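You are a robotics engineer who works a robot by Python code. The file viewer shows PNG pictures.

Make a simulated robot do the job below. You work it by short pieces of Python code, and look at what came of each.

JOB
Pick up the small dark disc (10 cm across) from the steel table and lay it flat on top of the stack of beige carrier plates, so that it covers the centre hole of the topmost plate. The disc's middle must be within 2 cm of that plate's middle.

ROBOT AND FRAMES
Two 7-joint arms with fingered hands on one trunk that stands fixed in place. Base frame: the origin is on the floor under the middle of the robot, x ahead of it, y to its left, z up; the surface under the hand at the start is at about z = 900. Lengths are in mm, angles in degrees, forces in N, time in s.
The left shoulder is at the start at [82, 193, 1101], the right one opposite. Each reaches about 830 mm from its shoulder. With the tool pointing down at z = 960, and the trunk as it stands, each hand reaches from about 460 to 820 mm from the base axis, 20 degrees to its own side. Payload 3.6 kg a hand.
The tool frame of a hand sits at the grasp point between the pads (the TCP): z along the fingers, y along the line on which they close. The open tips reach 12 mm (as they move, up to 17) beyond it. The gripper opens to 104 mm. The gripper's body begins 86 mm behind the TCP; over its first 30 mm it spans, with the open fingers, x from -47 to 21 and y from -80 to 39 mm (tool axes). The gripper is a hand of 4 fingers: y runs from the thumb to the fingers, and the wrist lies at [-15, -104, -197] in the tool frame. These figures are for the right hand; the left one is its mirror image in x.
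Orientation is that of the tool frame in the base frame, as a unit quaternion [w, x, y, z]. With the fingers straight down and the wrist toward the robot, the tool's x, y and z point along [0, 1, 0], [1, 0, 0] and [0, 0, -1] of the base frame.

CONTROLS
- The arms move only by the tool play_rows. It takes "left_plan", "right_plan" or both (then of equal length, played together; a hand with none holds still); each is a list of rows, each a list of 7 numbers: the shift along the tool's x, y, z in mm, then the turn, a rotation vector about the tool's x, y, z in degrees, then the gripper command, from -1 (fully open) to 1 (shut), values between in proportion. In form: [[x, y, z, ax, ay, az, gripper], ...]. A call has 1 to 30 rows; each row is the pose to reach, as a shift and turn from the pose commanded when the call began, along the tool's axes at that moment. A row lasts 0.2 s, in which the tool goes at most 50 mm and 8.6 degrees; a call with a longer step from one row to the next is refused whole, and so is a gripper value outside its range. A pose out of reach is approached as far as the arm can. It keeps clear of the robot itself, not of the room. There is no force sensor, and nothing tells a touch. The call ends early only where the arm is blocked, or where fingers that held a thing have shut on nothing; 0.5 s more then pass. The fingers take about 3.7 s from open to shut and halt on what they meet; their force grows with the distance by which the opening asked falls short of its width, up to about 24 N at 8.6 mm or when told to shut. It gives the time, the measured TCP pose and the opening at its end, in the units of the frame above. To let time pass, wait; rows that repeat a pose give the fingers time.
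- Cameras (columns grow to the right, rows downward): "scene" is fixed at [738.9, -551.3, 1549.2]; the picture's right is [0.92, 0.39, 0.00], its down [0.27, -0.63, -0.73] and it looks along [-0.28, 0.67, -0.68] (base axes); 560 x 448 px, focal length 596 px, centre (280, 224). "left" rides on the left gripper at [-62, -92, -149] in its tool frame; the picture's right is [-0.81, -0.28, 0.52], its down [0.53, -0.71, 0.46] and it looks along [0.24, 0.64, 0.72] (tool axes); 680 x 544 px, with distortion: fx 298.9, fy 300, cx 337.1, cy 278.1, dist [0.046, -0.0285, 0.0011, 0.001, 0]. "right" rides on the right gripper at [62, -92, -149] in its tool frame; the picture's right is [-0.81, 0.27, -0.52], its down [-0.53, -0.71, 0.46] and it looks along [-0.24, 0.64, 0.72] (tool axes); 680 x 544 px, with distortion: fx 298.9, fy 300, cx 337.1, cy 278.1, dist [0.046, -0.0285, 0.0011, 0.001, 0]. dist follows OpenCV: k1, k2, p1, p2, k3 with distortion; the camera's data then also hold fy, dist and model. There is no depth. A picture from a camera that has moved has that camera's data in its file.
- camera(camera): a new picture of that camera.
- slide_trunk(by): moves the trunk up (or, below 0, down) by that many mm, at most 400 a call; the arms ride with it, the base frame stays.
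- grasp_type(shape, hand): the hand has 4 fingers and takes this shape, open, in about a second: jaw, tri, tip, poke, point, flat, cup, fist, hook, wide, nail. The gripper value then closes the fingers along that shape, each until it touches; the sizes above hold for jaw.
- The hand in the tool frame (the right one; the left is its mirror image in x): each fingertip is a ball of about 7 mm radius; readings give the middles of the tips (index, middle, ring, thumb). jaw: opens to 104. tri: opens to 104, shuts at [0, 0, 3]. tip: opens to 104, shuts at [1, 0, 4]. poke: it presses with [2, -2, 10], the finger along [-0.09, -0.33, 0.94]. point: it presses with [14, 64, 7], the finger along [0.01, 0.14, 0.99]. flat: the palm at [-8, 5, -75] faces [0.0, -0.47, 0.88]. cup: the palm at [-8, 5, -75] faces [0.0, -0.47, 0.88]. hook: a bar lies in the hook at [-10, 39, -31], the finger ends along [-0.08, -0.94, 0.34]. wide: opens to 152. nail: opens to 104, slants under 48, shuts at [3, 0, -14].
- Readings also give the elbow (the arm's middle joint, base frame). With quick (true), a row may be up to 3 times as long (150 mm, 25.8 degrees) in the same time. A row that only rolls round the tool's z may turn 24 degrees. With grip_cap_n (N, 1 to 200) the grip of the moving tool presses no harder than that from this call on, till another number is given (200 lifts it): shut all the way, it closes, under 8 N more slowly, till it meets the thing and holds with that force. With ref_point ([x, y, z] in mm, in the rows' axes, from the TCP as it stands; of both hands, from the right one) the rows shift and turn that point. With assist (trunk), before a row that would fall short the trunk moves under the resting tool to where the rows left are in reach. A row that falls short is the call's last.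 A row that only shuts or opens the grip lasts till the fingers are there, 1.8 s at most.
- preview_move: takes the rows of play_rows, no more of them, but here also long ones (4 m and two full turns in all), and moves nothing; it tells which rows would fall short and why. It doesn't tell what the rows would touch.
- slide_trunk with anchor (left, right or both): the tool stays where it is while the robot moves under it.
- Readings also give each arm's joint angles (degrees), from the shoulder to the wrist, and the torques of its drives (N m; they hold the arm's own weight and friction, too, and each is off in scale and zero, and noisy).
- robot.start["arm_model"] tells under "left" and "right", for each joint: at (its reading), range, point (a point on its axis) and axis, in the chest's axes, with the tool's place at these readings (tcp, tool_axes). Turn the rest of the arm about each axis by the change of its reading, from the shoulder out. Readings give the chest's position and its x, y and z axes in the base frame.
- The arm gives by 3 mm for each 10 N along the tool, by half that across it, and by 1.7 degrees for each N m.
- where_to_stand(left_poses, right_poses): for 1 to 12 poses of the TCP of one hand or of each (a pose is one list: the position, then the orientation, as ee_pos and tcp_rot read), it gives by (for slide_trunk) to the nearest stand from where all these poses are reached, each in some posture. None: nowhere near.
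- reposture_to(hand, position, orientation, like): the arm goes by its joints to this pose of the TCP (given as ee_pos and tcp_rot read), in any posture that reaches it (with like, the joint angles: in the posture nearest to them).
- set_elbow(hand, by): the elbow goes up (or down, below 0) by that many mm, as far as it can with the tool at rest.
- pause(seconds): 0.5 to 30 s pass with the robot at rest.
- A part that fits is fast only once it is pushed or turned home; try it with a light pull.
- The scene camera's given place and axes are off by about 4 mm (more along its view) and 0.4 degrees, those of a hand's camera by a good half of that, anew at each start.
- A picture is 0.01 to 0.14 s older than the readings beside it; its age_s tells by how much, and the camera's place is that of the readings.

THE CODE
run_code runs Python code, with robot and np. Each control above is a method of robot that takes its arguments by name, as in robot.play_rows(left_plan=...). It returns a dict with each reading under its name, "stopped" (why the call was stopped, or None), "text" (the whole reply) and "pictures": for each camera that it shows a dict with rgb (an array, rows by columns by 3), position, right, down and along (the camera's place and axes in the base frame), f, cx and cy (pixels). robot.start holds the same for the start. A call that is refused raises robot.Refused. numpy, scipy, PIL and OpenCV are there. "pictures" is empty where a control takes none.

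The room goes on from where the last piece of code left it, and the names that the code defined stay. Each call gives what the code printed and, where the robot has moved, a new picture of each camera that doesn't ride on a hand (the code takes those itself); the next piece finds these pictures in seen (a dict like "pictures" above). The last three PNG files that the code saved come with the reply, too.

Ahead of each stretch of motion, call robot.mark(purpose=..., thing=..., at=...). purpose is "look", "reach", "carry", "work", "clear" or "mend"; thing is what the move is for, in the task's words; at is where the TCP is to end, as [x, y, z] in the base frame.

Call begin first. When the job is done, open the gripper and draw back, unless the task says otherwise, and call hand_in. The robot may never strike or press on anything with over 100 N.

Request:
begin()

```text
The code runs in /workdir/runs/start0.
time: 0.0
left_ee_pos: [559.9, 199.8, 1078.8]
left_tcp_rot: [0.0, 0.706, 0.708, 0.001]
left_opening: 103.7
left_shape: jaw
left_fingertips: [[-5.8, 57.8, 2.5], [11.3, 58.8, 5.1], [28.2, 60.3, -0.2], [0.5, -58.9, 1.7]]
left_joint angles: [110.8, 39.8, -38.2, 104.7, 57.4, -111.0, 41.8]
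left_joint torques: [12.97, 1.23, 5.31, 0.23, -0.23, 0.57, -0.05]
left_elbow: [333.3, 378.4, 1071.6]
right_ee_pos: [533.9, -230.5, 1158.8]
right_tcp_rot: [0.0, 0.707, 0.707, 0.0]
right_opening: 103.5
right_shape: jaw
right_fingertips: [[5.8, 58.2, 3.5], [-11.4, 59.5, 3.7], [-28.0, 59.4, 0.0], [0.0, -58.9, 1.7]]
right_joint angles: [130.7, 47.6, -50.5, 99.0, -107.1, 109.3, -138.2]
right_joint torques: [14.33, -0.84, 4.63, -0.6, -0.38, -0.35, 0.03]
right_elbow: [303.5, -408.1, 1152.4]
trunk travel left (down, up): [-333.0, 203.0]
chest position: [64.1, 0.7, 1112.0]
chest axes: [[0.8428, -0.0003, -0.5383], [0.0004, 1.0, 0.0], [0.5383, -0.0002, 0.8428]]
at 0 s; pictures: scene
```

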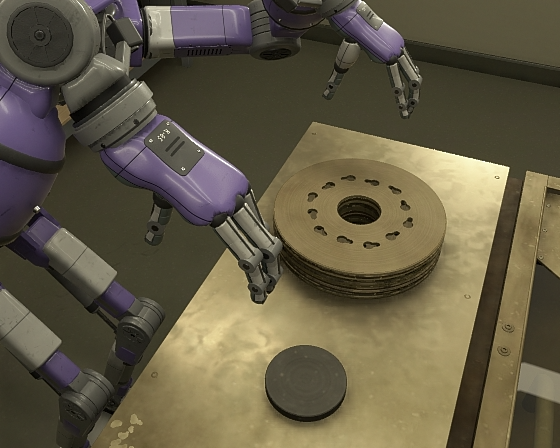

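```python
from PIL import Image
import cv2
print(robot.start.keys())
print(robot.start['text'])
print(robot.start['arm_model'])
P={}
for c in ['scene','left','right']:
    r=robot.camera(camera=c)
    p=r['pictures'][c]; P[c]=p
    print(c,{k:v for k,v in p.items() if k!='rgb'})
    im=Image.fromarray(p['rgb'])
    im=im.resize((im.width*2,im.height*2),Image.LANCZOS)
    im.save(f'{c}0.png')
```

```text
dict_keys(['stopped', 'text', 'time', 'left_ee_pos', 'left_tcp_rot', 'left_opening', 'left_shape', 'left_fingertips', 'left_joint angles', 'left_joint torques', 'left_elbow', 'right_ee_pos', 'right_tcp_rot', 'right_opening', 'right_shape', 'right_fingertips', 'right_joint angles', 'right_joint torques', 'right_elbow', 'trunk travel left (down, up)', 'chest position', 'chest axes', 'pictures', 'arm_model'])
time: 0.0
left_ee_pos: [559.9, 199.8, 1078.8]
left_tcp_rot: [0.0, 0.706, 0.708, 0.001]
left_opening: 103.7
left_shape: jaw
left_fingertips: [[-5.8, 57.8, 2.5], [11.3, 58.8, 5.1], [28.2, 60.3, -0.2], [0.5, -58.9, 1.7]]
left_joint angles: [110.8, 39.8, -38.2, 104.7, 57.4, -111.0, 41.8]
left_joint torques: [12.97, 1.23, 5.31, 0.23, -0.23, 0.57, -0.05]
left_elbow: [333.3, 378.4, 1071.6]
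right_ee_pos: [533.9, -230.5, 1158.8]
right_tcp_rot: [0.0, 0.707, 0.707, 0.0]
right_opening: 103.5
right_shape: jaw
right_fingertips: [[5.8, 58.2, 3.5], [-11.4, 59.5, 3.7], [-28.0, 59.4, 0.0], [0.0, -58.9, 1.7]]
right_joint angles: [130.7, 47.6, -50.5, 99.0, -107.1, 109.3, -138.2]
right_joint torques: [14.33, -0.84, 4.63, -0.6, -0.38, -0.35, 0.03]
right_elbow: [303.5, -408.1, 1152.4]
trunk travel left (down, up): [-333.0, 203.0]
chest position: [64.1, 0.7, 1112.0]
chest axes: [[0.8428, -0.0003, -0.5383], [0.0004, 1.0, 0.0], [0.5383, -0.0002, 0.8428]]
{'left': {'at': [110.78, 39.83, -38.21, 104.68, 57.38, -111.03, 41.77], 'range': [[-66.0, 170.0], [-23.0, 147.0], [-147.0, 147.0], [2.0, 144.0], [-164.0, 164.0], [-115.0, 115.0], [-172.0, 172.0]], 'point': [[20.0, 124.6, 0.0], [20.0, 192.6, 0.0], [87.2, 252.6, 25.5], [246.7, 378.6, 110.5], [259.0, 335.9, 196.4], [240.7, 214.1, 348.6], [292.3, 214.1, 329.4]], 'axis': [[0.0, -1.0, 0.0], [-0.3548, 0.0, 0.9349], [-0.718, -0.6405, -0.2725], [0.69, -0.6034, -0.3997], [0.0933, 0.6218, -0.7776], [-0.2326, -0.7458, -0.6242], [-0.9371, 0.0001, 0.3491]], 'slides': [False, False, False, False, False, False, False], 'tcp': [434.9, 199.1, 238.6], 'tool_axes': [[0.0001, 1.0, 0.0001], [0.8428, -0.0001, 0.5383], [0.5383, 0.0, -0.8428]]}, 'right': {'at': [130.7, 47.56, -50.48, 98.99, -107.11, 109.27, -138.16], 'range': [[-66.0, 170.0], [-23.0, 147.0], [-147.0, 147.0], [2.0, 144.0], [-164.0, 164.0], [-115.0, 115.0], [-172.0, 172.0]], 'point': [[20.0, -124.6, 0.0], [20.0, -192.6, 0.0], [67.9, -261.7, 41.2], [180.1, -407.7, 162.2], [189.0, -368.6, 250.1], [176.6, -245.3, 401.8], [228.1, -245.3, 382.6]], 'axis': [[0.0, -1.0, 0.0], [0.6521, 0.0, -0.7581], [0.5116, -0.738, 0.4401], [-0.8591, -0.4294, 0.2786], [-0.0636, 0.6295, 0.7744], [-0.2327, 0.7452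, -0.6249], [0.9371, -0.0002, -0.3492]], 'slides': [False, False, False, False, False, False, False], 'tcp': [370.8, -230.3, 291.8], 'tool_axes': [[0.0003, 1.0, 0.0003], [0.8428, -0.0004, 0.5382], [0.5382, 0.0001, -0.8428]]}}
scene {'position': array([ 738.9, -551.3, 1549.2]), 'right': array([0.9214, 0.3885, 0.    ]), 'down': array([ 0.266 , -0.6307, -0.729 ]), 'along': array([-0.2833,  0.6718, -0.6845]), 'f': 596.4, 'cx': 280.0, 'cy': 224.0, 'age_s': 0.041}
left {'position': array([ 467.1,  135.6, 1227.4]), 'right': array([-0.2771, -0.8093, -0.5178]), 'down': array([-0.7125,  0.5347, -0.4544]), 'along': array([ 0.6447,  0.2431, -0.7248]), 'f': 298.9, 'cx': 337.1, 'cy': 278.1, 'fy': 300.0, 'dist': array([ 0.046 , -0.0285,  0.0011,  0.001 ,  0.    ]), 'model': 'radial', 'age_s': 0.027}
right {'position': array([ 441.2, -169.4, 1306.4]), 'right': array([ 0.2755, -0.8107,  0.5166]), 'down': array([-0.7131, -0.5327, -0.4557]), 'along': array([ 0.6446, -0.2428, -0.7249]), 'f': 298.9, 'cx': 337.1, 'cy': 278.1, 'fy': 300.0, 'dist': array([ 0.046 , -0.0285,  0.0011,  0.001 ,  0.    ]), 'model': 'radial', 'age_s': 0.038}
at 0 s; pictures: scene0.png, left0.png, right0.png
```

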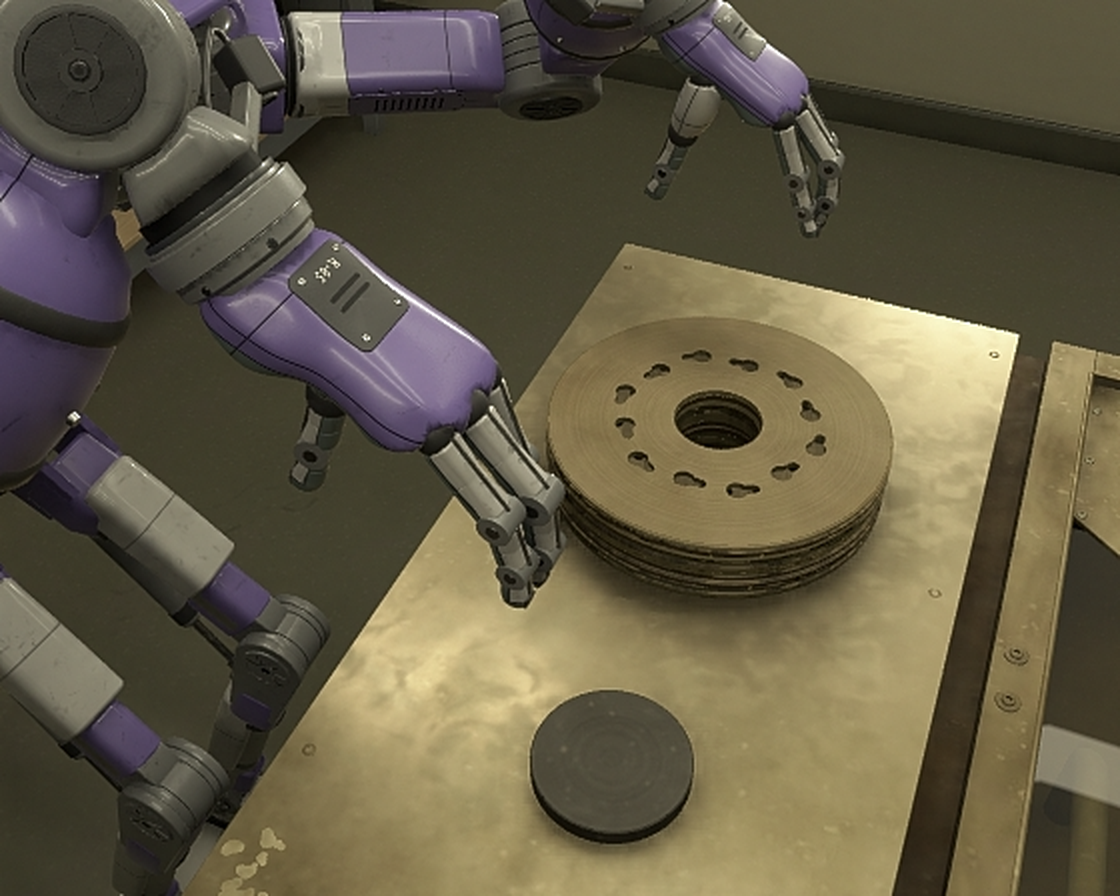

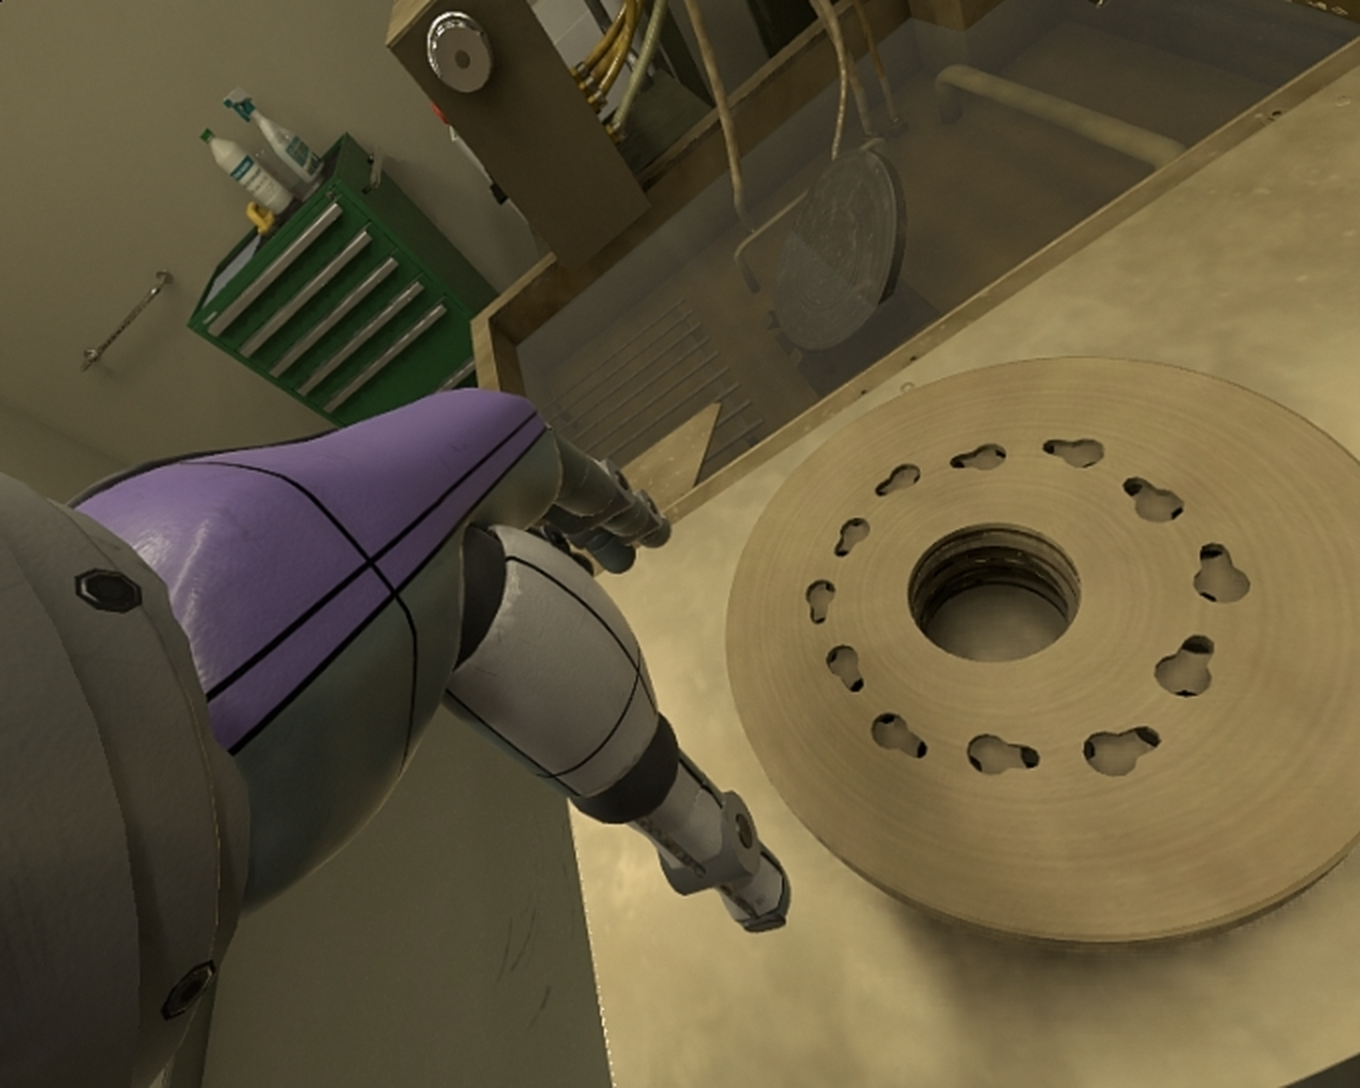

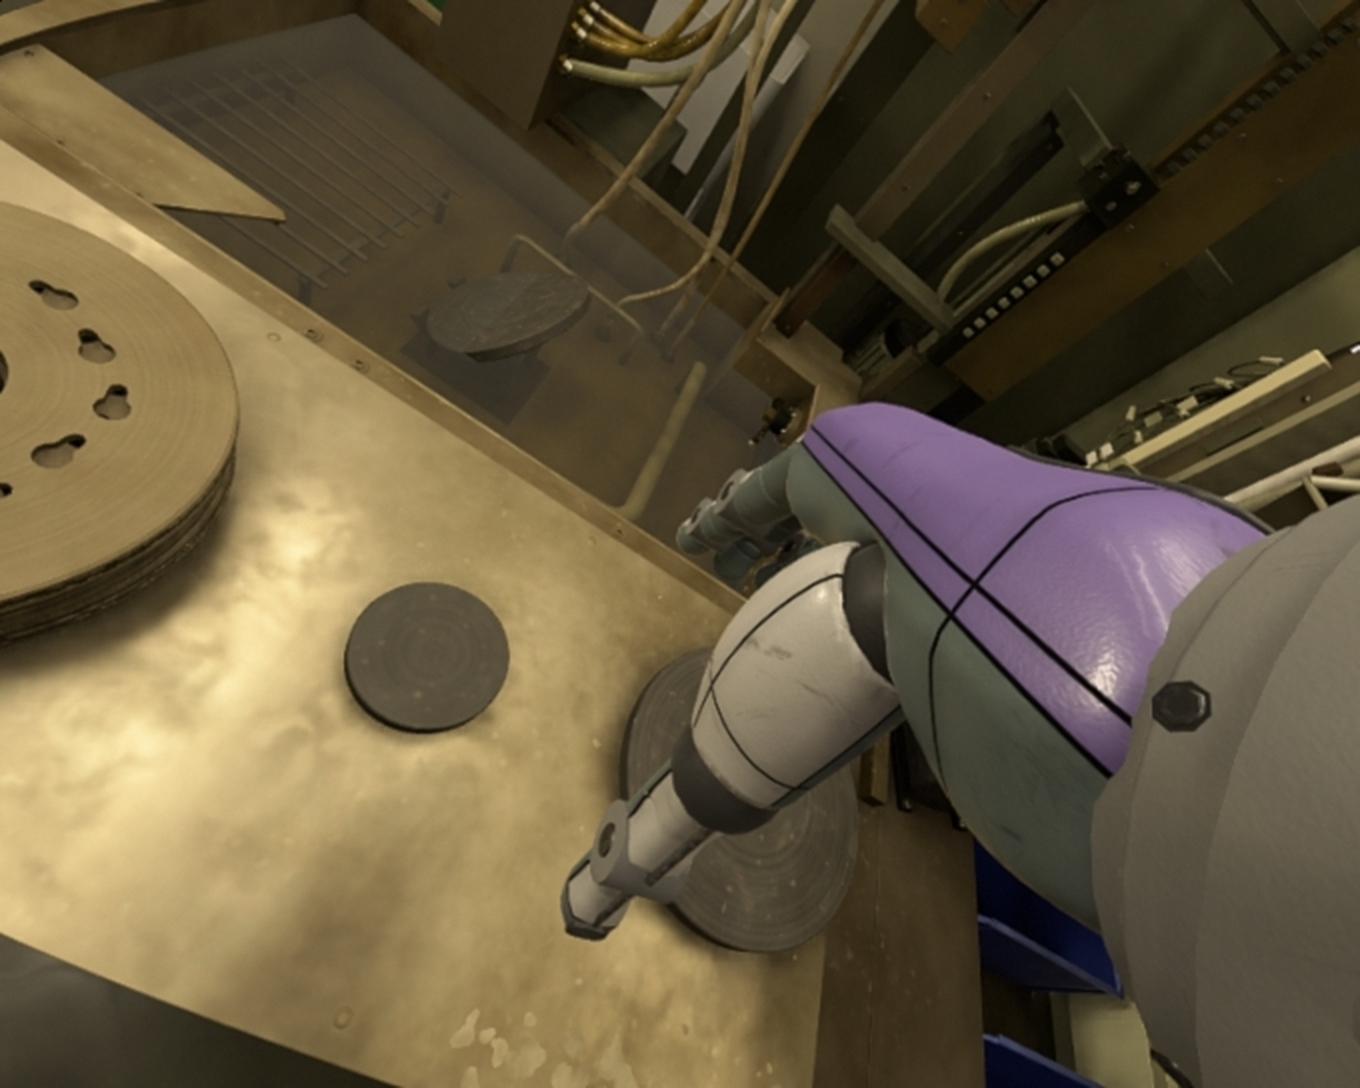

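```python
def ray(p,uv):
    uv=np.atleast_2d(np.array(uv,float))
    K=np.array([[p['f'],0,p['cx']],[0,p.get('fy',p['f']),p['cy']],[0,0,1]])
    d=np.array(p.get('dist',np.zeros(5)),float)
    n=cv2.undistortPoints(uv.reshape(-1,1,2),K,d).reshape(-1,2)
    v=n[:,:1]*p['right']+n[:,1:]*p['down']+p['along']
    return v/np.linalg.norm(v,axis=1,keepdims=True)
def onz(p,uv,z):
    v=ray(p,uv); t=(z-p['position'][2])/v[:,2]
    return p['position']+v*t[:,None]
def proj(p,X):
    X=np.atleast_2d(np.array(X,float))-p['position']
    c=np.stack([X@p['right'],X@p['down'],X@p['along']],1)
    K=np.array([[p['f'],0,p['cx']],[0,p.get('fy',p['f']),p['cy']],[0,0,1]])
    d=np.array(p.get('dist',np.zeros(5)),float)
    uv,_=cv2.projectPoints(c,np.zeros(3),np.zeros(3),K,d)
    return uv.reshape(-1,2)
def tri(obs):
    A=np.zeros((3,3));b=np.zeros(3)
    for p,uv in obs:
        v=ray(p,uv)[0];M=np.eye(3)-np.outer(v,v);A+=M;b+=M@p['position']
    X=np.linalg.solve(A,b)
    return X,[np.linalg.norm(np.cross(X-p['position'],ray(p,uv)[0])) for p,uv in obs]
def crop(p,box,s,name,gain=1.0):
    a=np.clip(p['rgb'].astype(float)*gain,0,255).astype(np.uint8)
    im=Image.fromarray(a).crop(box);im=im.resize((im.width*s,im.height*s),Image.BICUBIC);im.save(name)
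crop(P['scene'],(255,335,360,435),9,'a.png',1.6)
crop(P['right'],(160,280,270,380),9,'b.png',1.5)
crop(P['scene'],(265,145,460,315),6,'c.png',1.2)
print(tri([(P['scene'],(305.5,381)),(P['right'],(213.5,327))]))
print(tri([(P['scene'],(359,209.5)),(P['left'],(496,295))]))
print('screw',tri([(P['scene'],(154,374.5)),(P['right'],(171.3,508.7))]))
print('screw',tri([(P['scene'],(467.3,296.3)),(P['right'],(136.7,168.5)),(P['left'],(453.7,193))]))
```

```text
(array([ 609.33054701, -166.60830306,  901.36917528]), [np.float64(1.6925651725360356), np.float64(1.6925651725361681)])
(array([589.14765167,  97.14690257, 961.87037378]), [np.float64(2.6741365132475874), np.float64(2.6741365132475114)])
screw (array([ 429.62302408, -229.52708626,  898.48445492]), [np.float64(1.658381927400467), np.float64(1.6583819274005167)])
screw (array([768.16839463,  47.98367473, 901.62025871]), [np.float64(3.0759396720503025), np.float64(3.482295585120051), np.float64(2.221656281527391)])
at 0 s; pictures: a.png, b.png, c.png
```

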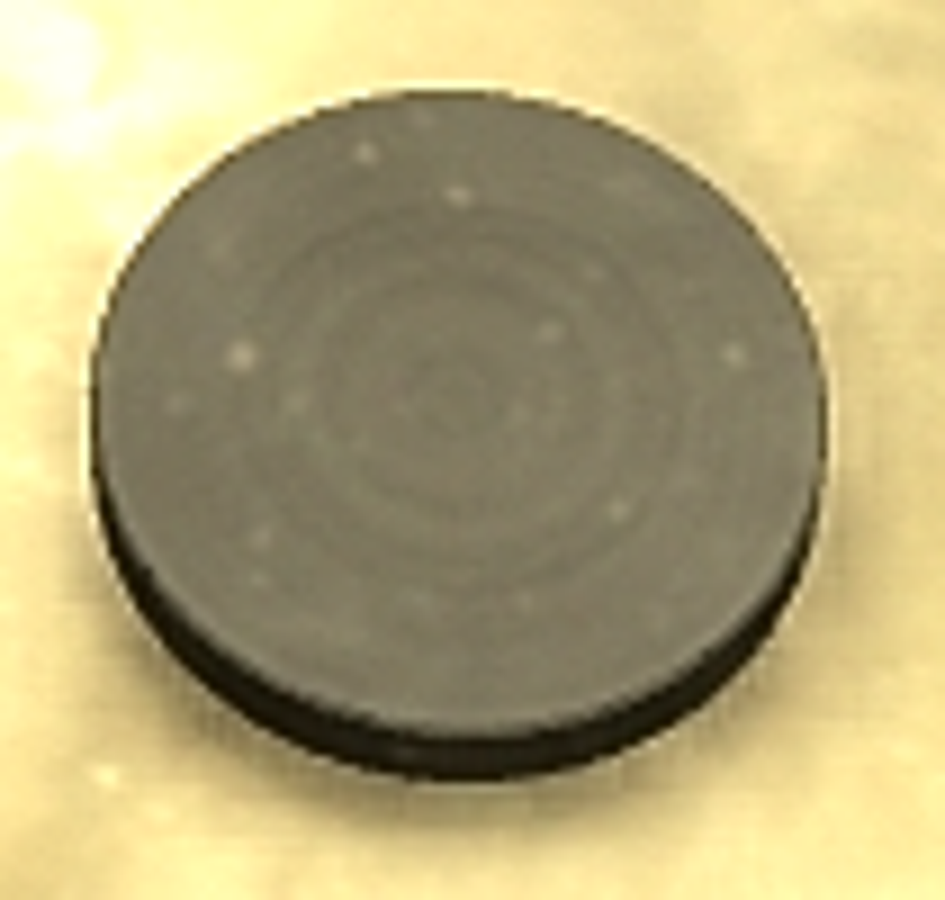

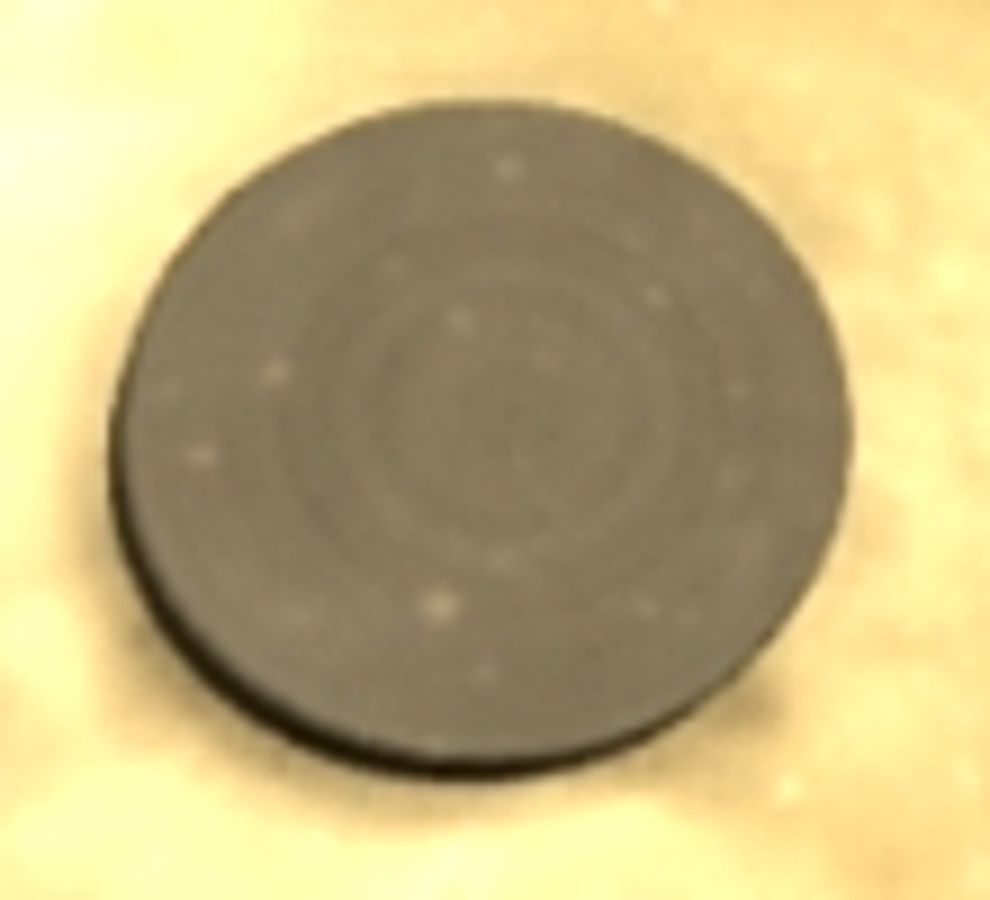

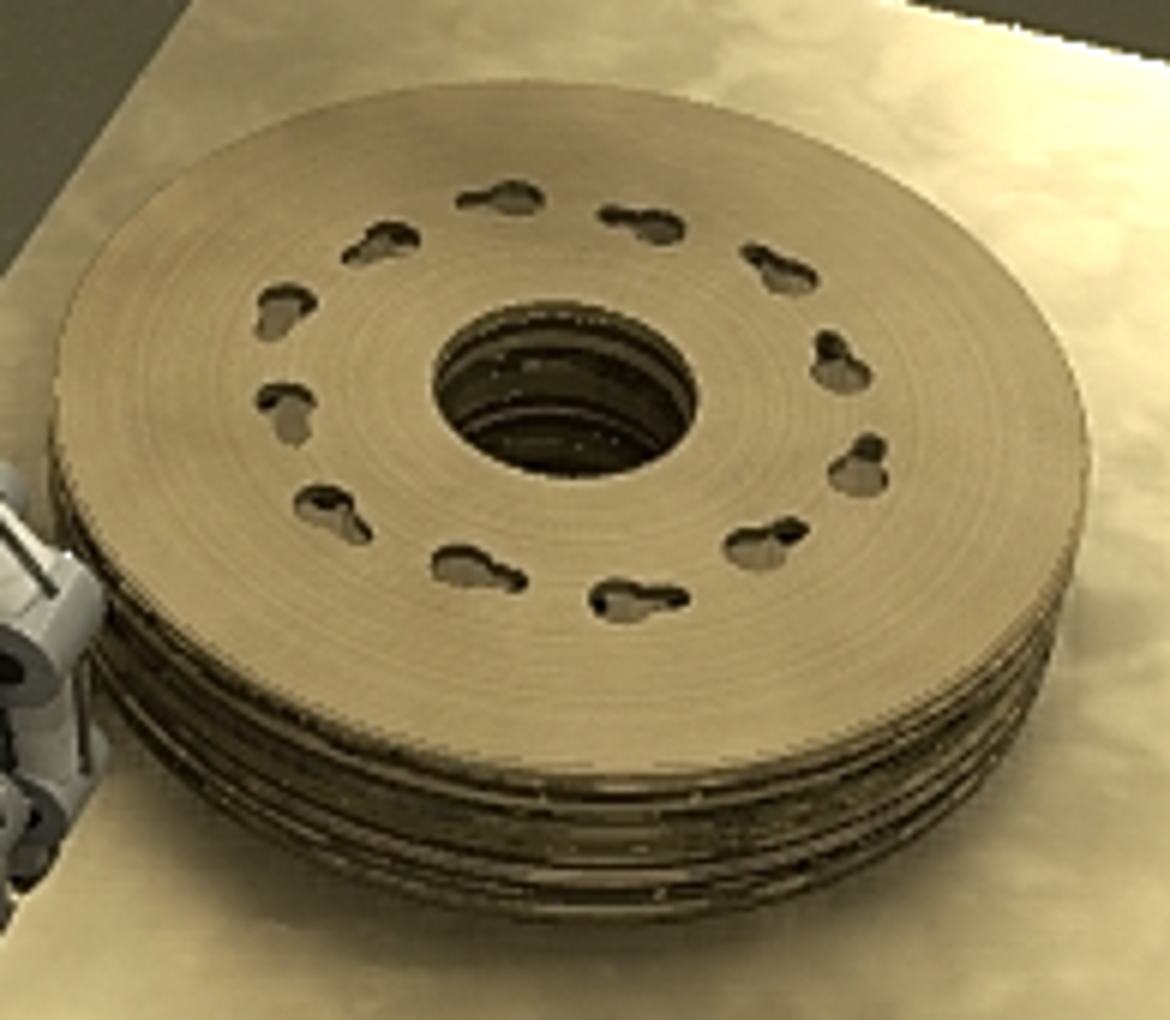

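```python
from scipy.ndimage import map_coordinates, gaussian_filter1d
from scipy.optimize import least_squares
from scipy.spatial.transform import Rotation as Rot
def gray(p): return p['rgb'].astype(float).mean(2)
def edges(p,C,R,angs,sign,w=3.0):
    g=gray(p);out=[]
    c=proj(p,C)[0]
    for a in angs:
        e=proj(p,np.array(C)+R*np.array([np.cos(np.radians(a)),np.sin(np.radians(a)),0]))[0]
        e2=proj(p,np.array(C)+R*np.array([np.cos(np.radians(a+1)),np.sin(np.radians(a+1)),0]))[0]
        t=e2-e;n=np.array([t[1],-t[0]]);n/=np.linalg.norm(n)
        if n@(e-c)<0:n=-n
        s=np.arange(-w,w+.01,.1);pts=e+s[:,None]*n
        if pts.min()<1 or pts[:,0].max()>g.shape[1]-2 or pts[:,1].max()>g.shape[0]-2: continue
        v=map_coordinates(g,[pts[:,1]-.5,pts[:,0]-.5],order=3)
        d=gaussian_filter1d(v,4,order=1,mode='nearest')
        d=d*sign if sign else abs(d)
        i=np.argmax(d)
        if 0<i<len(s)-1: out.append(pts[i])
    return np.array(out)
def fitc(X):
    f=lambda q:np.linalg.norm(X[:,:2]-q[:2],axis=1)-q[2]
    r=least_squares(f,[*X[:,:2].mean(0),50],loss='soft_l1',f_scale=.3);return r.x.round(1),np.std(r.fun).round(2)
S=lambda x,y:(255+x/9,335+y/9)
Rr=lambda x,y:(160+x/9,280+y/9)
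st=[S(*q) for q in [(455,88),(250,148),(120,290),(97,400),(130,545),(250,675),(460,738),(650,700),(780,580),(828,420),(780,255),(650,135)]]
rt=[Rr(*q) for q in [(490,98),(300,145),(170,265),(125,450),(180,620),(300,720),(470,760),(650,722),(790,610),(853,430),(800,255),(660,135)]]
for z in (900,905,910,915):
    print(z,fitc(onz(P['scene'],st,z)),fitc(onz(P['right'],rt,z)))
dots=[((241,356),(438,604)),((366,152),(203,456)),((458,194),(275,372)),((735,353),(508,167)),((620,510),(656,295)),((550,331),(459,319))]
for a,b in dots: print(tri([(P['scene'],S(*a)),(P['right'],Rr(*b))]))
t=onz(P['scene'],S(462,738),908)[0]
for h in (6,8,10,12): print(h,(proj(P['scene'],t-[0,0,h])-[255,335])*9)
```

```text
900 (array([ 610.4, -161.5,   51. ]), np.float64(0.48)) (array([ 612.6, -170.6,   51.3]), np.float64(0.42))
905 (array([ 611.3, -164.5,   50.6]), np.float64(0.47)) (array([ 610.5, -170.5,   50.7]), np.float64(0.41))
910 (array([ 612.3, -167.5,   50.2]), np.float64(0.47)) (array([ 608.4, -170.5,   50. ]), np.float64(0.41))
915 (array([ 613.3, -170.5,   49.8]), np.float64(0.47)) (array([ 606.3, -170.5,   49.4]), np.float64(0.4))
(array([ 580.58126323, -175.04638328,  910.25735295]), [np.float64(2.0698138167465), np.float64(2.0698138167465343)])
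(array([ 583.95097272, -138.00001823,  910.37299254]), [np.float64(2.407053418726728), np.float64(2.407053418726871)])
(array([ 598.59281281, -139.18383039,  910.16406788]), [np.float64(2.1659298720216413), np.float64(2.1659298720215965)])
(array([ 642.85111259, -148.64427574,  910.23187626]), [np.float64(2.235254606563627), np.float64(2.235254606563615)])
(array([ 636.4784924 , -177.31913647,  910.08554211]), [np.float64(2.1603573146597537), np.float64(2.160357314659625)])
(array([ 618.17752106, -155.35821018,  910.39251807]), [np.float64(2.3551081096025133), np.float64(2.3551081096026203)])
6 [[460.47664829 760.81274066]]
8 [[460.01755714 768.52689984]]
10 [[459.56025262 776.2110381 ]]
12 [[459.10472432 783.86533037]]
at 0 s; pictures: none, as the robot has not moved
```

```python
C=lambda x,y:(265+x/6,145+y/6)
hs=[C(*q) for q in [(560,299),(480,315),(433,380),(465,442),(570,479),(660,455),(699,395),(660,330)]]
hl=[(x/2,y/2) for x,y in [(995,522),(935,543),(907,598),(930,642),(995,662),(1055,640),(1081,590),(1055,540)]]
os_=[C(*q) for q in [(530,79),(300,118),(140,215),(55,400),(130,585),(330,715),(620,778),(880,730),(1040,600),(1089,450),(1000,250),(800,130)]]
ol=[(x/2,y/2) for x,y in [(1080,356),(900,396),(790,480),(726,640),(770,780),(900,885),(1100,937),(1250,910),(1340,850),(1340,460),(1230,385)]]
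orr=[(x/2,y/2) for x,y in [(10,204),(100,238),(190,303),(240,410),(200,495),(100,563),(10,598)]]
for z in (950,955,960,965,970):
    print(z,'hole',fitc(onz(P['scene'],hs,z)),fitc(onz(P['left'],hl,z)))
    print(z,'  outer',fitc(onz(P['scene'],os_,z)),fitc(onz(P['left'],ol,z)),fitc(onz(P['right'],orr,z)))
# overlay finger tips
def Rq(q): return Rot.from_quat([q[1],q[2],q[3],q[0]])
from PIL import ImageDraw
def tips(r,h): return np.array(r[h+'_ee_pos'])+Rq(r[h+'_tcp_rot']).apply(np.array(r[h+'_fingertips']))
def over(p,pts,box,s,name,gain=1.2):
    a=np.clip(p['rgb'].astype(float)*gain,0,255).astype(np.uint8)
    im=Image.fromarray(a).crop(box);im=im.resize((im.width*s,im.height*s),Image.BICUBIC);d=ImageDraw.Draw(im)
    for u in (proj(p,pts)-box[:2])*s: d.ellipse([u[0]-2,u[1]-2,u[0]+2,u[1]+2],fill='red')
    im.save(name)
over(P['scene'],np.vstack([tips(robot.start,'right'),tips(robot.start,'left')]),(120,60,440,320),4,'a.png')
over(P['right'],tips(robot.start,'right'),(250,220,450,490),4,'b.png')
print(onz(P['right'],[(311,380),(380,475),(429,420),(350,325)],912))
```

```text
950 hole (array([588.3, 112.9,  33.6]), np.float64(0.4)) (array([593.5,  95.4,  34.3]), np.float64(0.31))
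950   outer (array([590.3, 111.4, 129.3]), np.float64(1.07)) (array([593.1,  96.2, 130.9]), np.float64(1.17)) (array([589.6, 105.3, 129.5]), np.float64(0.45))
955 hole (array([589.6, 107.4,  33.3]), np.float64(0.4)) (array([591.2,  96.1,  33.7]), np.float64(0.3))
955   outer (array([591.5, 105.9, 128.2]), np.float64(1.06)) (array([590.9,  96.9, 128.5]), np.float64(1.15)) (array([587.5, 101.4, 127.7]), np.float64(0.44))
960 hole (array([590.9, 101.8,  33. ]), np.float64(0.39)) (array([588.9,  96.8,  33.1]), np.float64(0.3))
960   outer (array([592.8, 100.3, 127.1]), np.float64(1.05)) (array([588.6,  97.6, 126.2]), np.float64(1.13)) (array([585.4,  97.6, 125.9]), np.float64(0.43))
965 hole (array([592.1,  96.3,  32.7]), np.float64(0.39)) (array([586.7,  97.5,  32.5]), np.float64(0.29))
965   outer (array([594. ,  94.8, 126. ]), np.float64(1.05)) (array([586.3,  98.3, 123.8]), np.float64(1.11)) (array([583.3,  93.7, 124. ]), np.float64(0.43))
970 hole (array([593.4,  90.7,  32.5]), np.float64(0.39)) (array([584.4,  98.3,  31.9]), np.float64(0.29))
970   outer (array([595.2,  89.3, 124.9]), np.float64(1.04)) (array([584.1,  99.1, 121.5]), np.float64(1.08)) (array([581.2,  89.9, 122.2]), np.float64(0.42))
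[[ 603.41995417 -319.76862424  912.        ]
 [ 534.24011954 -461.45549548  912.        ]
 [ 640.92558107 -541.68619399  912.        ]
 [ 719.0873553  -353.32519313  912.        ]]
at 0 s; pictures: a.png, b.png
```

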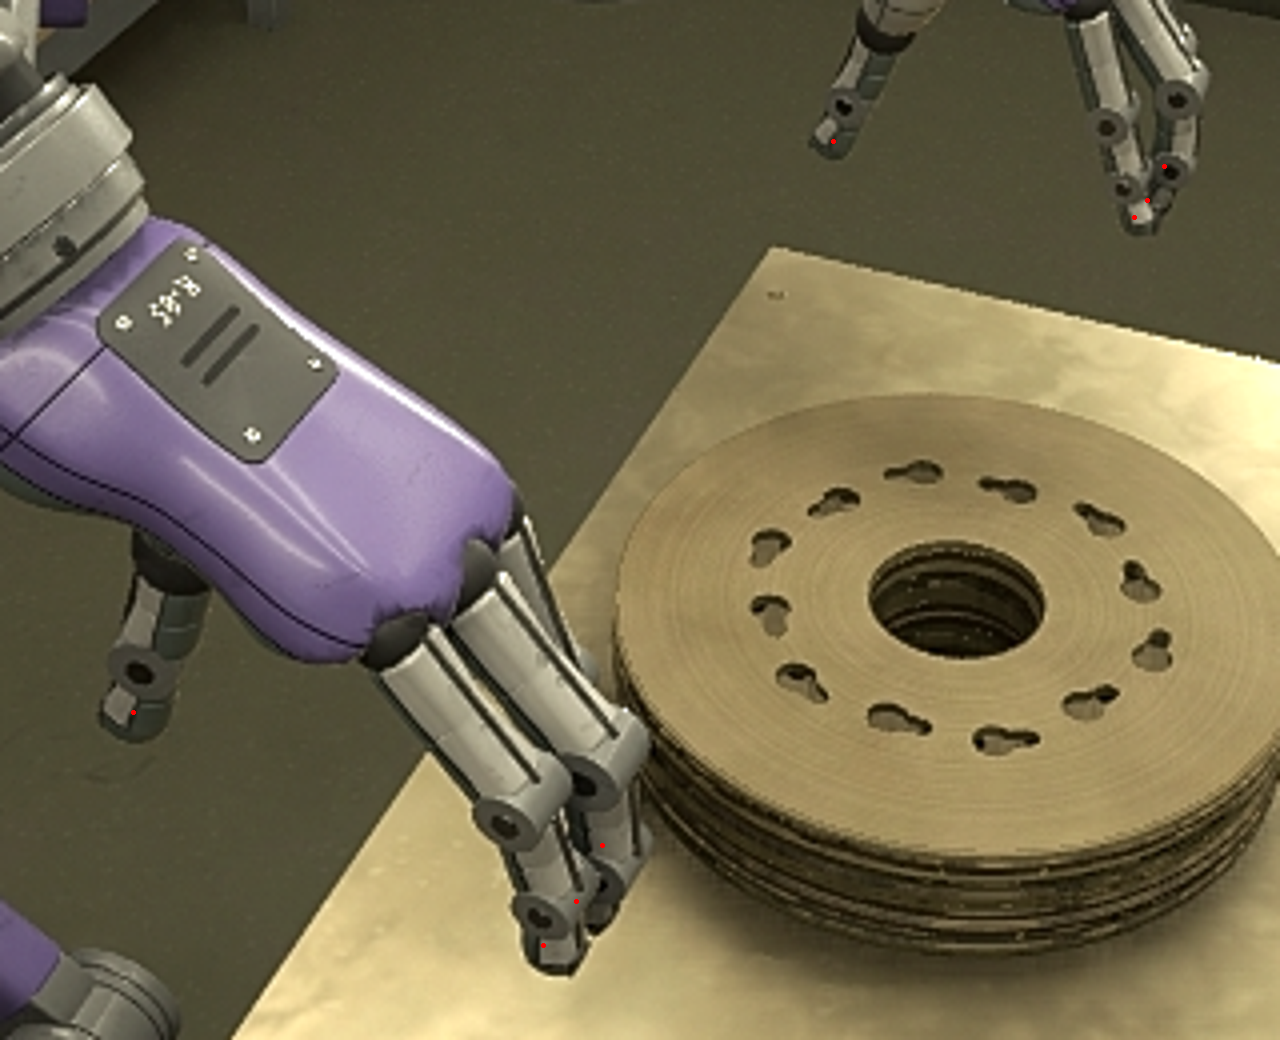

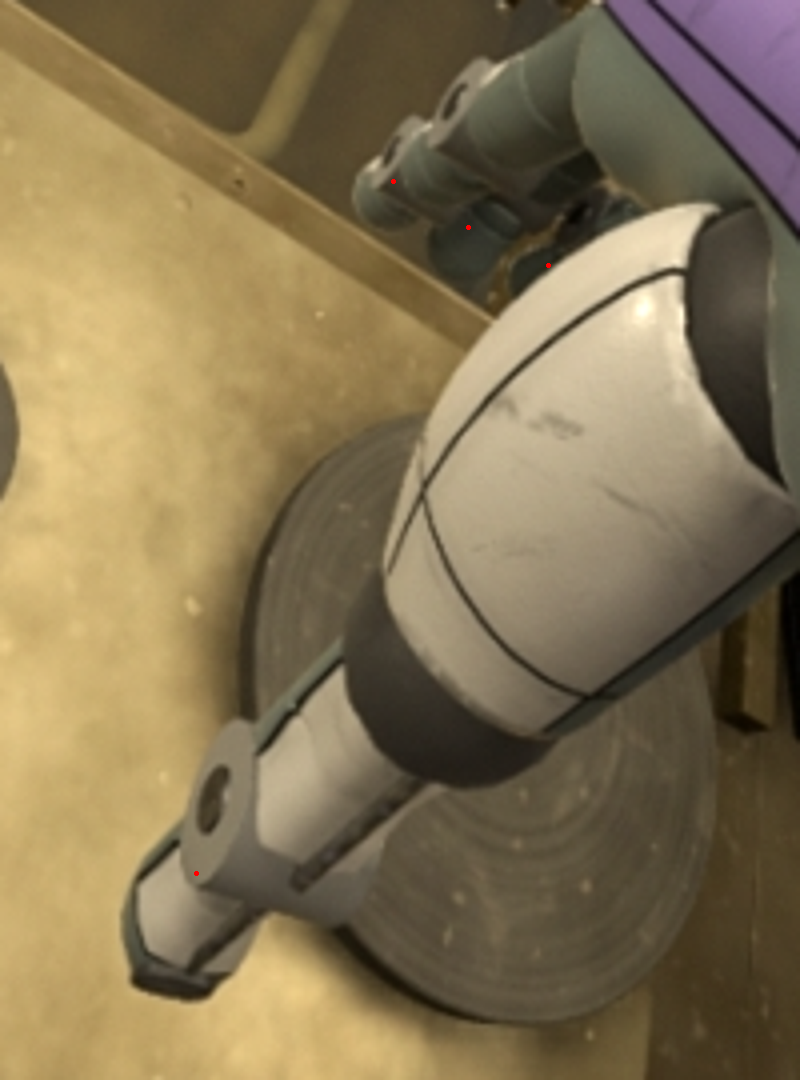

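```python
from scipy.spatial.transform import Slerp
from scipy.interpolate import PchipInterpolator
R0=Rot.from_matrix(np.array([[0,1,0],[1,0,0],[0,0,-1]]).T)
def Ry(yaw,tx=0,ty=0): return Rot.from_euler('z',yaw,degrees=True)*R0*Rot.from_rotvec([tx,ty,0],degrees=True)
def q_(R): x=R.as_quat();return [x[3],x[0],x[1],x[2]]
def torows(p0,Rs,poses):
    return [[*map(float,Rs.inv().apply(np.array(p)-p0)),*map(float,(Rs.inv()*R).as_rotvec(degrees=True)),float(g)] for p,R,g in poses]
def path(pts,Ra,Rb,ga,gb,n,ease=True):
    pts=np.array(pts,float);s=np.r_[0,np.cumsum(np.linalg.norm(np.diff(pts,axis=0),axis=1))];s/=s[-1]
    f=PchipInterpolator(s,pts);sl=Slerp([0,1],Rot.concatenate([Ra,Rb]))
    t=(np.arange(n)+.5)/n
    v=np.minimum(1,np.minimum(t/.2,(1-t)/.3)) if ease else np.ones(n)
    u=np.clip(np.cumsum(v)/v.sum(),0,1)
    return [(f(x),sl(x),ga+(gb-ga)*x) for x in u]
pL=np.array(robot.start['left_ee_pos']);RL=Rq(robot.start['left_tcp_rot'])
for yaw in (-20,-30,-45):
    ps=path([pL,[590,-40,1045],[607,-145,995],[609,-169,955]],RL,Ry(yaw),-1,-.6,14)
    ps+= [([609,-169,912],Ry(yaw),-.6),([607,-150,980],Ry(yaw),-.6),([600,-60,1005],Ry(yaw),-.6),([588,97,1000],Ry(yaw),-.6),([588,97,973],Ry(yaw),-.6),([580,130,1070],Ry(yaw),-.6)]
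    r=robot.preview_move(left_plan=torows(pL,RL,ps));print(yaw,r)
    print(robot.where_to_stand(left_poses=[[609,-169,912,*q_(Ry(yaw))],[588,97,973,*q_(Ry(yaw))]])['text'])
```

```text
-20 {'stopped': None, 'text': 'every row is in reach\nleft fingertips at the last pose, as now bent (base frame): [[632.0, 104.0, 1067.0], [639.0, 119.0, 1066.0], [646.0, 135.0, 1070.0], [524.0, 150.0, 1069.0]]', 'every row is in reach': '', 'left fingertips at the last pose, as now bent (base frame)': [[632.0, 104.0, 1067.0], [639.0, 119.0, 1066.0], [646.0, 135.0, 1070.0], [524.0, 150.0, 1069.0]], 'pictures': {}}
by: 0.0
-30 {'stopped': None, 'text': 'every row is in reach\nleft fingertips at the last pose, as now bent (base frame): [[627.0, 95.0, 1067.0], [636.0, 109.0, 1066.0], [646.0, 123.0, 1070.0], [529.0, 159.0, 1069.0]]', 'every row is in reach': '', 'left fingertips at the last pose, as now bent (base frame)': [[627.0, 95.0, 1067.0], [636.0, 109.0, 1066.0], [646.0, 123.0, 1070.0], [529.0, 159.0, 1069.0]], 'pictures': {}}
by: 0.0
-45 {'stopped': None, 'text': 'every row is in reach\nleft fingertips at the last pose, as now bent (base frame): [[616.0, 84.0, 1068.0], [629.0, 95.0, 1066.0], [642.0, 106.0, 1070.0], [538.0, 171.0, 1069.0]]', 'every row is in reach': '', 'left fingertips at the last pose, as now bent (base frame)': [[616.0, 84.0, 1068.0], [629.0, 95.0, 1066.0], [642.0, 106.0, 1070.0], [538.0, 171.0, 1069.0]], 'pictures': {}}
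by: 0.0
at 0 s; pictures: scene
```

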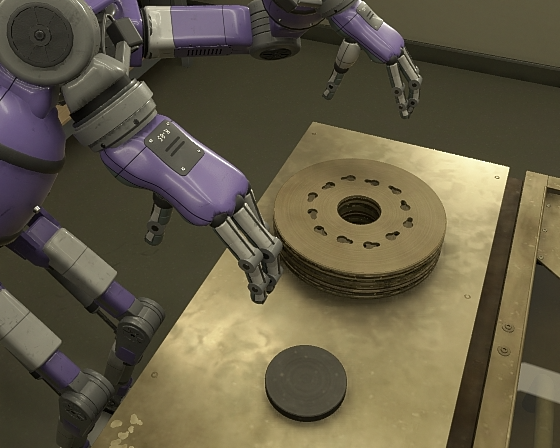

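```python
Rg=Ry(-35)
D=np.array([609,-169.3,0])
G=D-Rg.apply([3.5,0,0])
robot.mark(purpose='reach',thing='small dark disc',at=[float(G[0]),float(G[1]),912])
r=robot.grasp_type(shape='wide',hand='left');print(r['text'])
cur_p,cur_R=np.array(r['left_ee_pos']),Rq(r['left_tcp_rot'])
def go(ps,**k):
    global cur_p,cur_R
    r=robot.play_rows(left_plan=torows(cur_p,cur_R,ps),**k)
    cur_p,cur_R=np.array(ps[-1][0],float),ps[-1][1]
    print(r['stopped']);print('\n'.join(l for l in r['text'].split('\n') if not l.startswith('right')))
    print('cmd',cur_p.round(1),'rot err',(cur_R.inv()*Rq(r['left_tcp_rot'])).as_rotvec(degrees=True).round(2))
    print('tips',tips(r,'left').round(1))
    return r
r=go(path([cur_p,[590,-30,1025],[604,-140,985],[G[0],G[1],945]],cur_R,Rg,-1,-.62,13))
r1=r
P1={c:robot.camera(camera=c)['pictures'][c] for c in ('left','right','scene')}
for c in ('left','right'):
    im=Image.fromarray(P1[c]['rgb']);im.resize((im.width*2,im.height*2),Image.LANCZOS).save(c+'1.png')
```

```text
time: 0.9
left_ee_pos: [559.8, 200.0, 1078.8]
left_tcp_rot: [0.0, 0.706, 0.708, 0.001]
left_opening: 149.7
left_shape: wide
left_fingertips: [[-5.9, 81.8, -14.4], [11.1, 80.4, -11.2], [28.1, 80.0, -12.8], [0.3, -82.8, -14.1]]
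left_joint angles: [110.8, 39.8, -38.2, 104.7, 57.4, -111.0, 41.8]
left_joint torques: [12.8, 1.07, 5.16, 0.38, -0.33, 0.58, 0.01]
left_elbow: [332.1, 378.3, 1073.2]
right_ee_pos: [534.0, -230.2, 1158.8]
right_tcp_rot: [0.0, 0.707, 0.707, 0.0]
right_opening: 103.5
right_shape: jaw
right_fingertips: [[5.8, 58.2, 3.5], [-11.4, 59.5, 3.7], [-28.0, 59.4, 0.0], [0.0, -58.9, 1.7]]
right_joint angles: [130.7, 47.6, -50.5, 99.0, -107.1, 109.3, -138.2]
right_joint torques: [14.35, -0.98, 4.81, -0.32, -0.37, -0.35, 0.02]
right_elbow: [303.5, -408.1, 1152.4]
trunk travel left (down, up): [-333.0, 203.0]
chest position: [64.1, 0.7, 1112.0]
chest axes: [[0.8428, 0.0, -0.5382], [0.0, 1.0, 0.0], [0.5382, 0.0, 0.8428]]
None
time: 3.9
left_ee_pos: [604.9, -175.2, 946.5]
left_tcp_rot: [-0.001, 0.888, 0.461, -0.001]
left_opening: 123.4
left_shape: wide
left_fingertips: [[-6.3, 66.4, -1.8], [10.5, 69.0, -0.9], [27.6, 68.6, -6.2], [0.1, -67.7, -2.8]]
left_joint angles: [119.3, -3.3, -75.7, 65.0, 61.2, -70.2, 33.2]
left_joint torques: [15.32, -0.25, 6.3, 0.76, -0.23, 0.56, 0.0]
left_elbow: [390.7, 146.8, 1089.6]
left joints allow a turn about the tool's z of: [50.0, -50.0]
trunk travel left (down, up): [-333.0, 203.0]
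chest position: [64.1, 0.7, 1112.0]
chest axes: [[0.8428, 0.0, -0.5382], [0.0, 1.0, 0.0], [0.5382, 0.0, 0.8428]]
cmd [ 607.  -172.2  945. ] rot err [ 0.15 -0.05  0.13]
tips [[ 655.6 -218.6  948.1]
 [ 667.4 -206.3  947.2]
 [ 676.9 -192.1  952.5]
 [ 549.6 -136.2  949.5]]
at 4 s; pictures: scene, left1.png, right1.png
```

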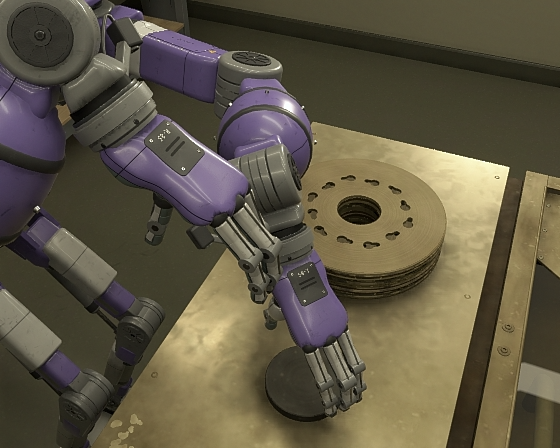

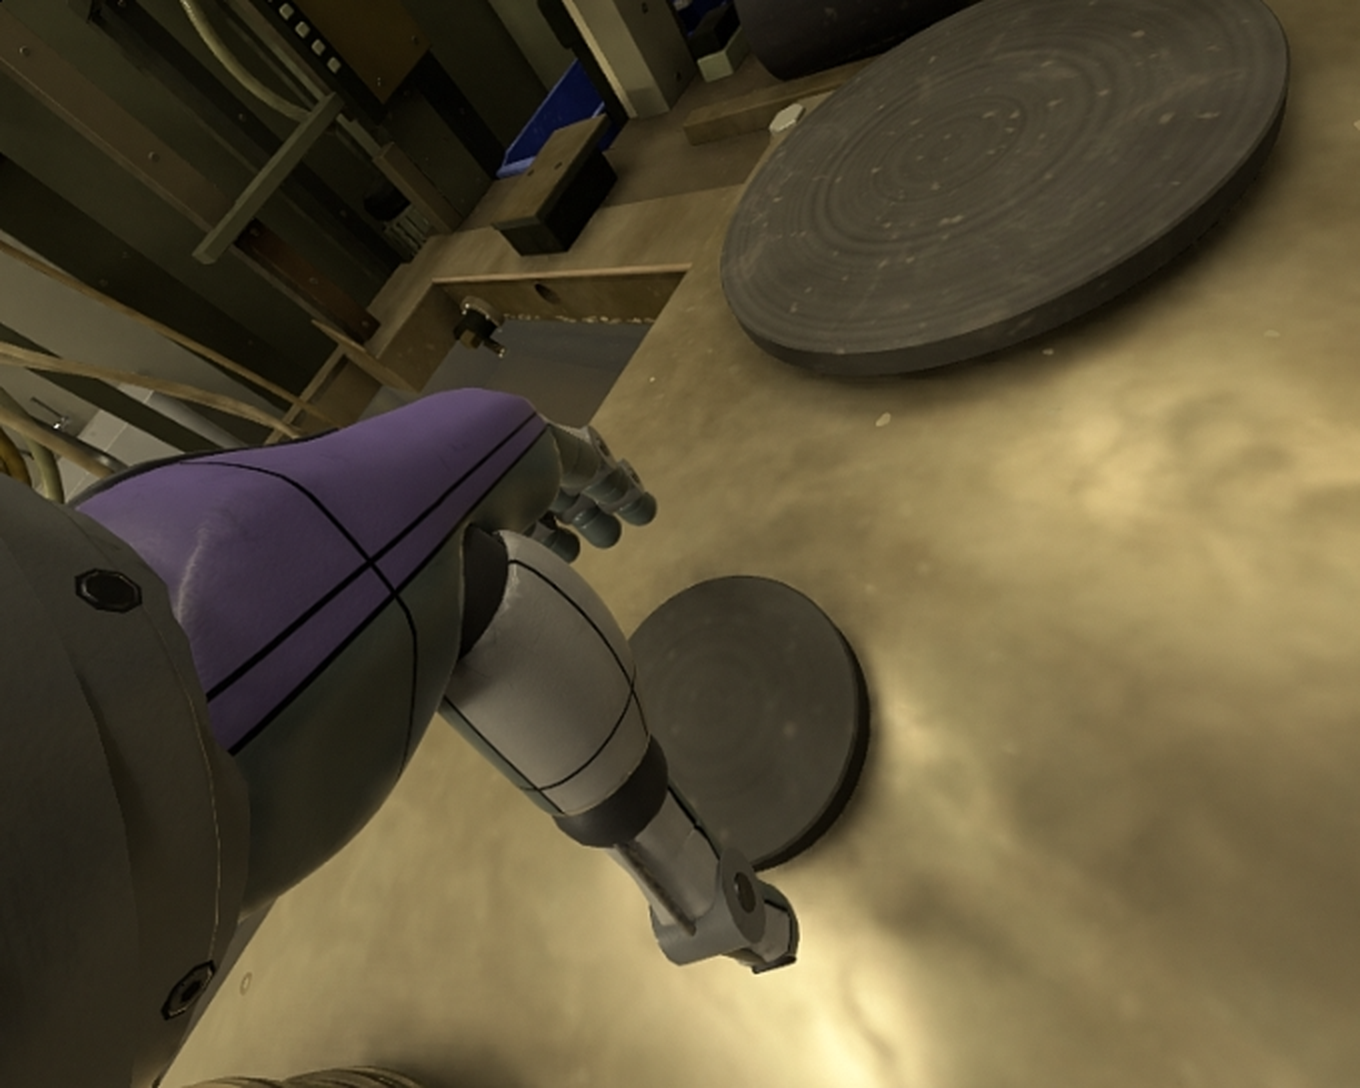

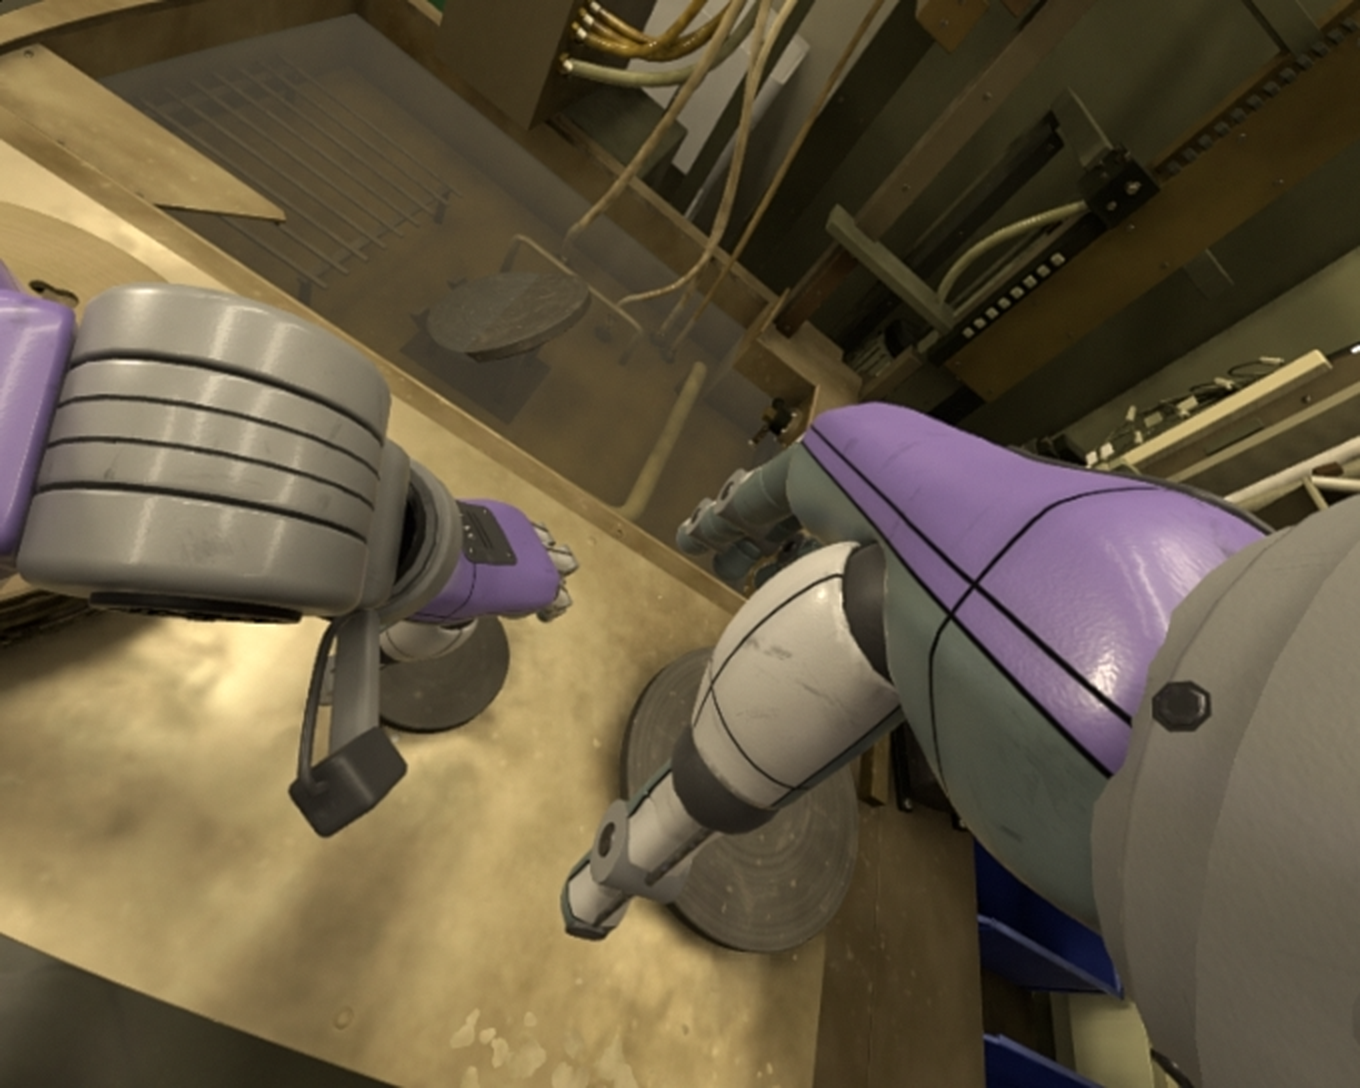

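```python
rr=robot.camera(camera='left');p=rr['pictures']['left'];print(rr['text'][:600]);print(p['position'])
P1['left']=p
th=np.radians(np.arange(0,360,10))
def circ(c,R,z): return np.stack([c[0]+R*np.cos(th),c[1]+R*np.sin(th),z+0*th],1)
crop(p,(290,270,450,450),6,'a.png',2.0)
over(p,np.vstack([circ(D,50,911),circ(D,50,899),tips(r1,'left')]),(250,220,450,500),4,'b.png',1.8)
over(P1['scene'],np.vstack([tips(r1,'left')]),(250,290,380,430),7,'c.png',1.4)
```

```text
taken
[ 494.1 -172.5 1097. ]
at 4 s; pictures: a.png, b.png, c.png
```

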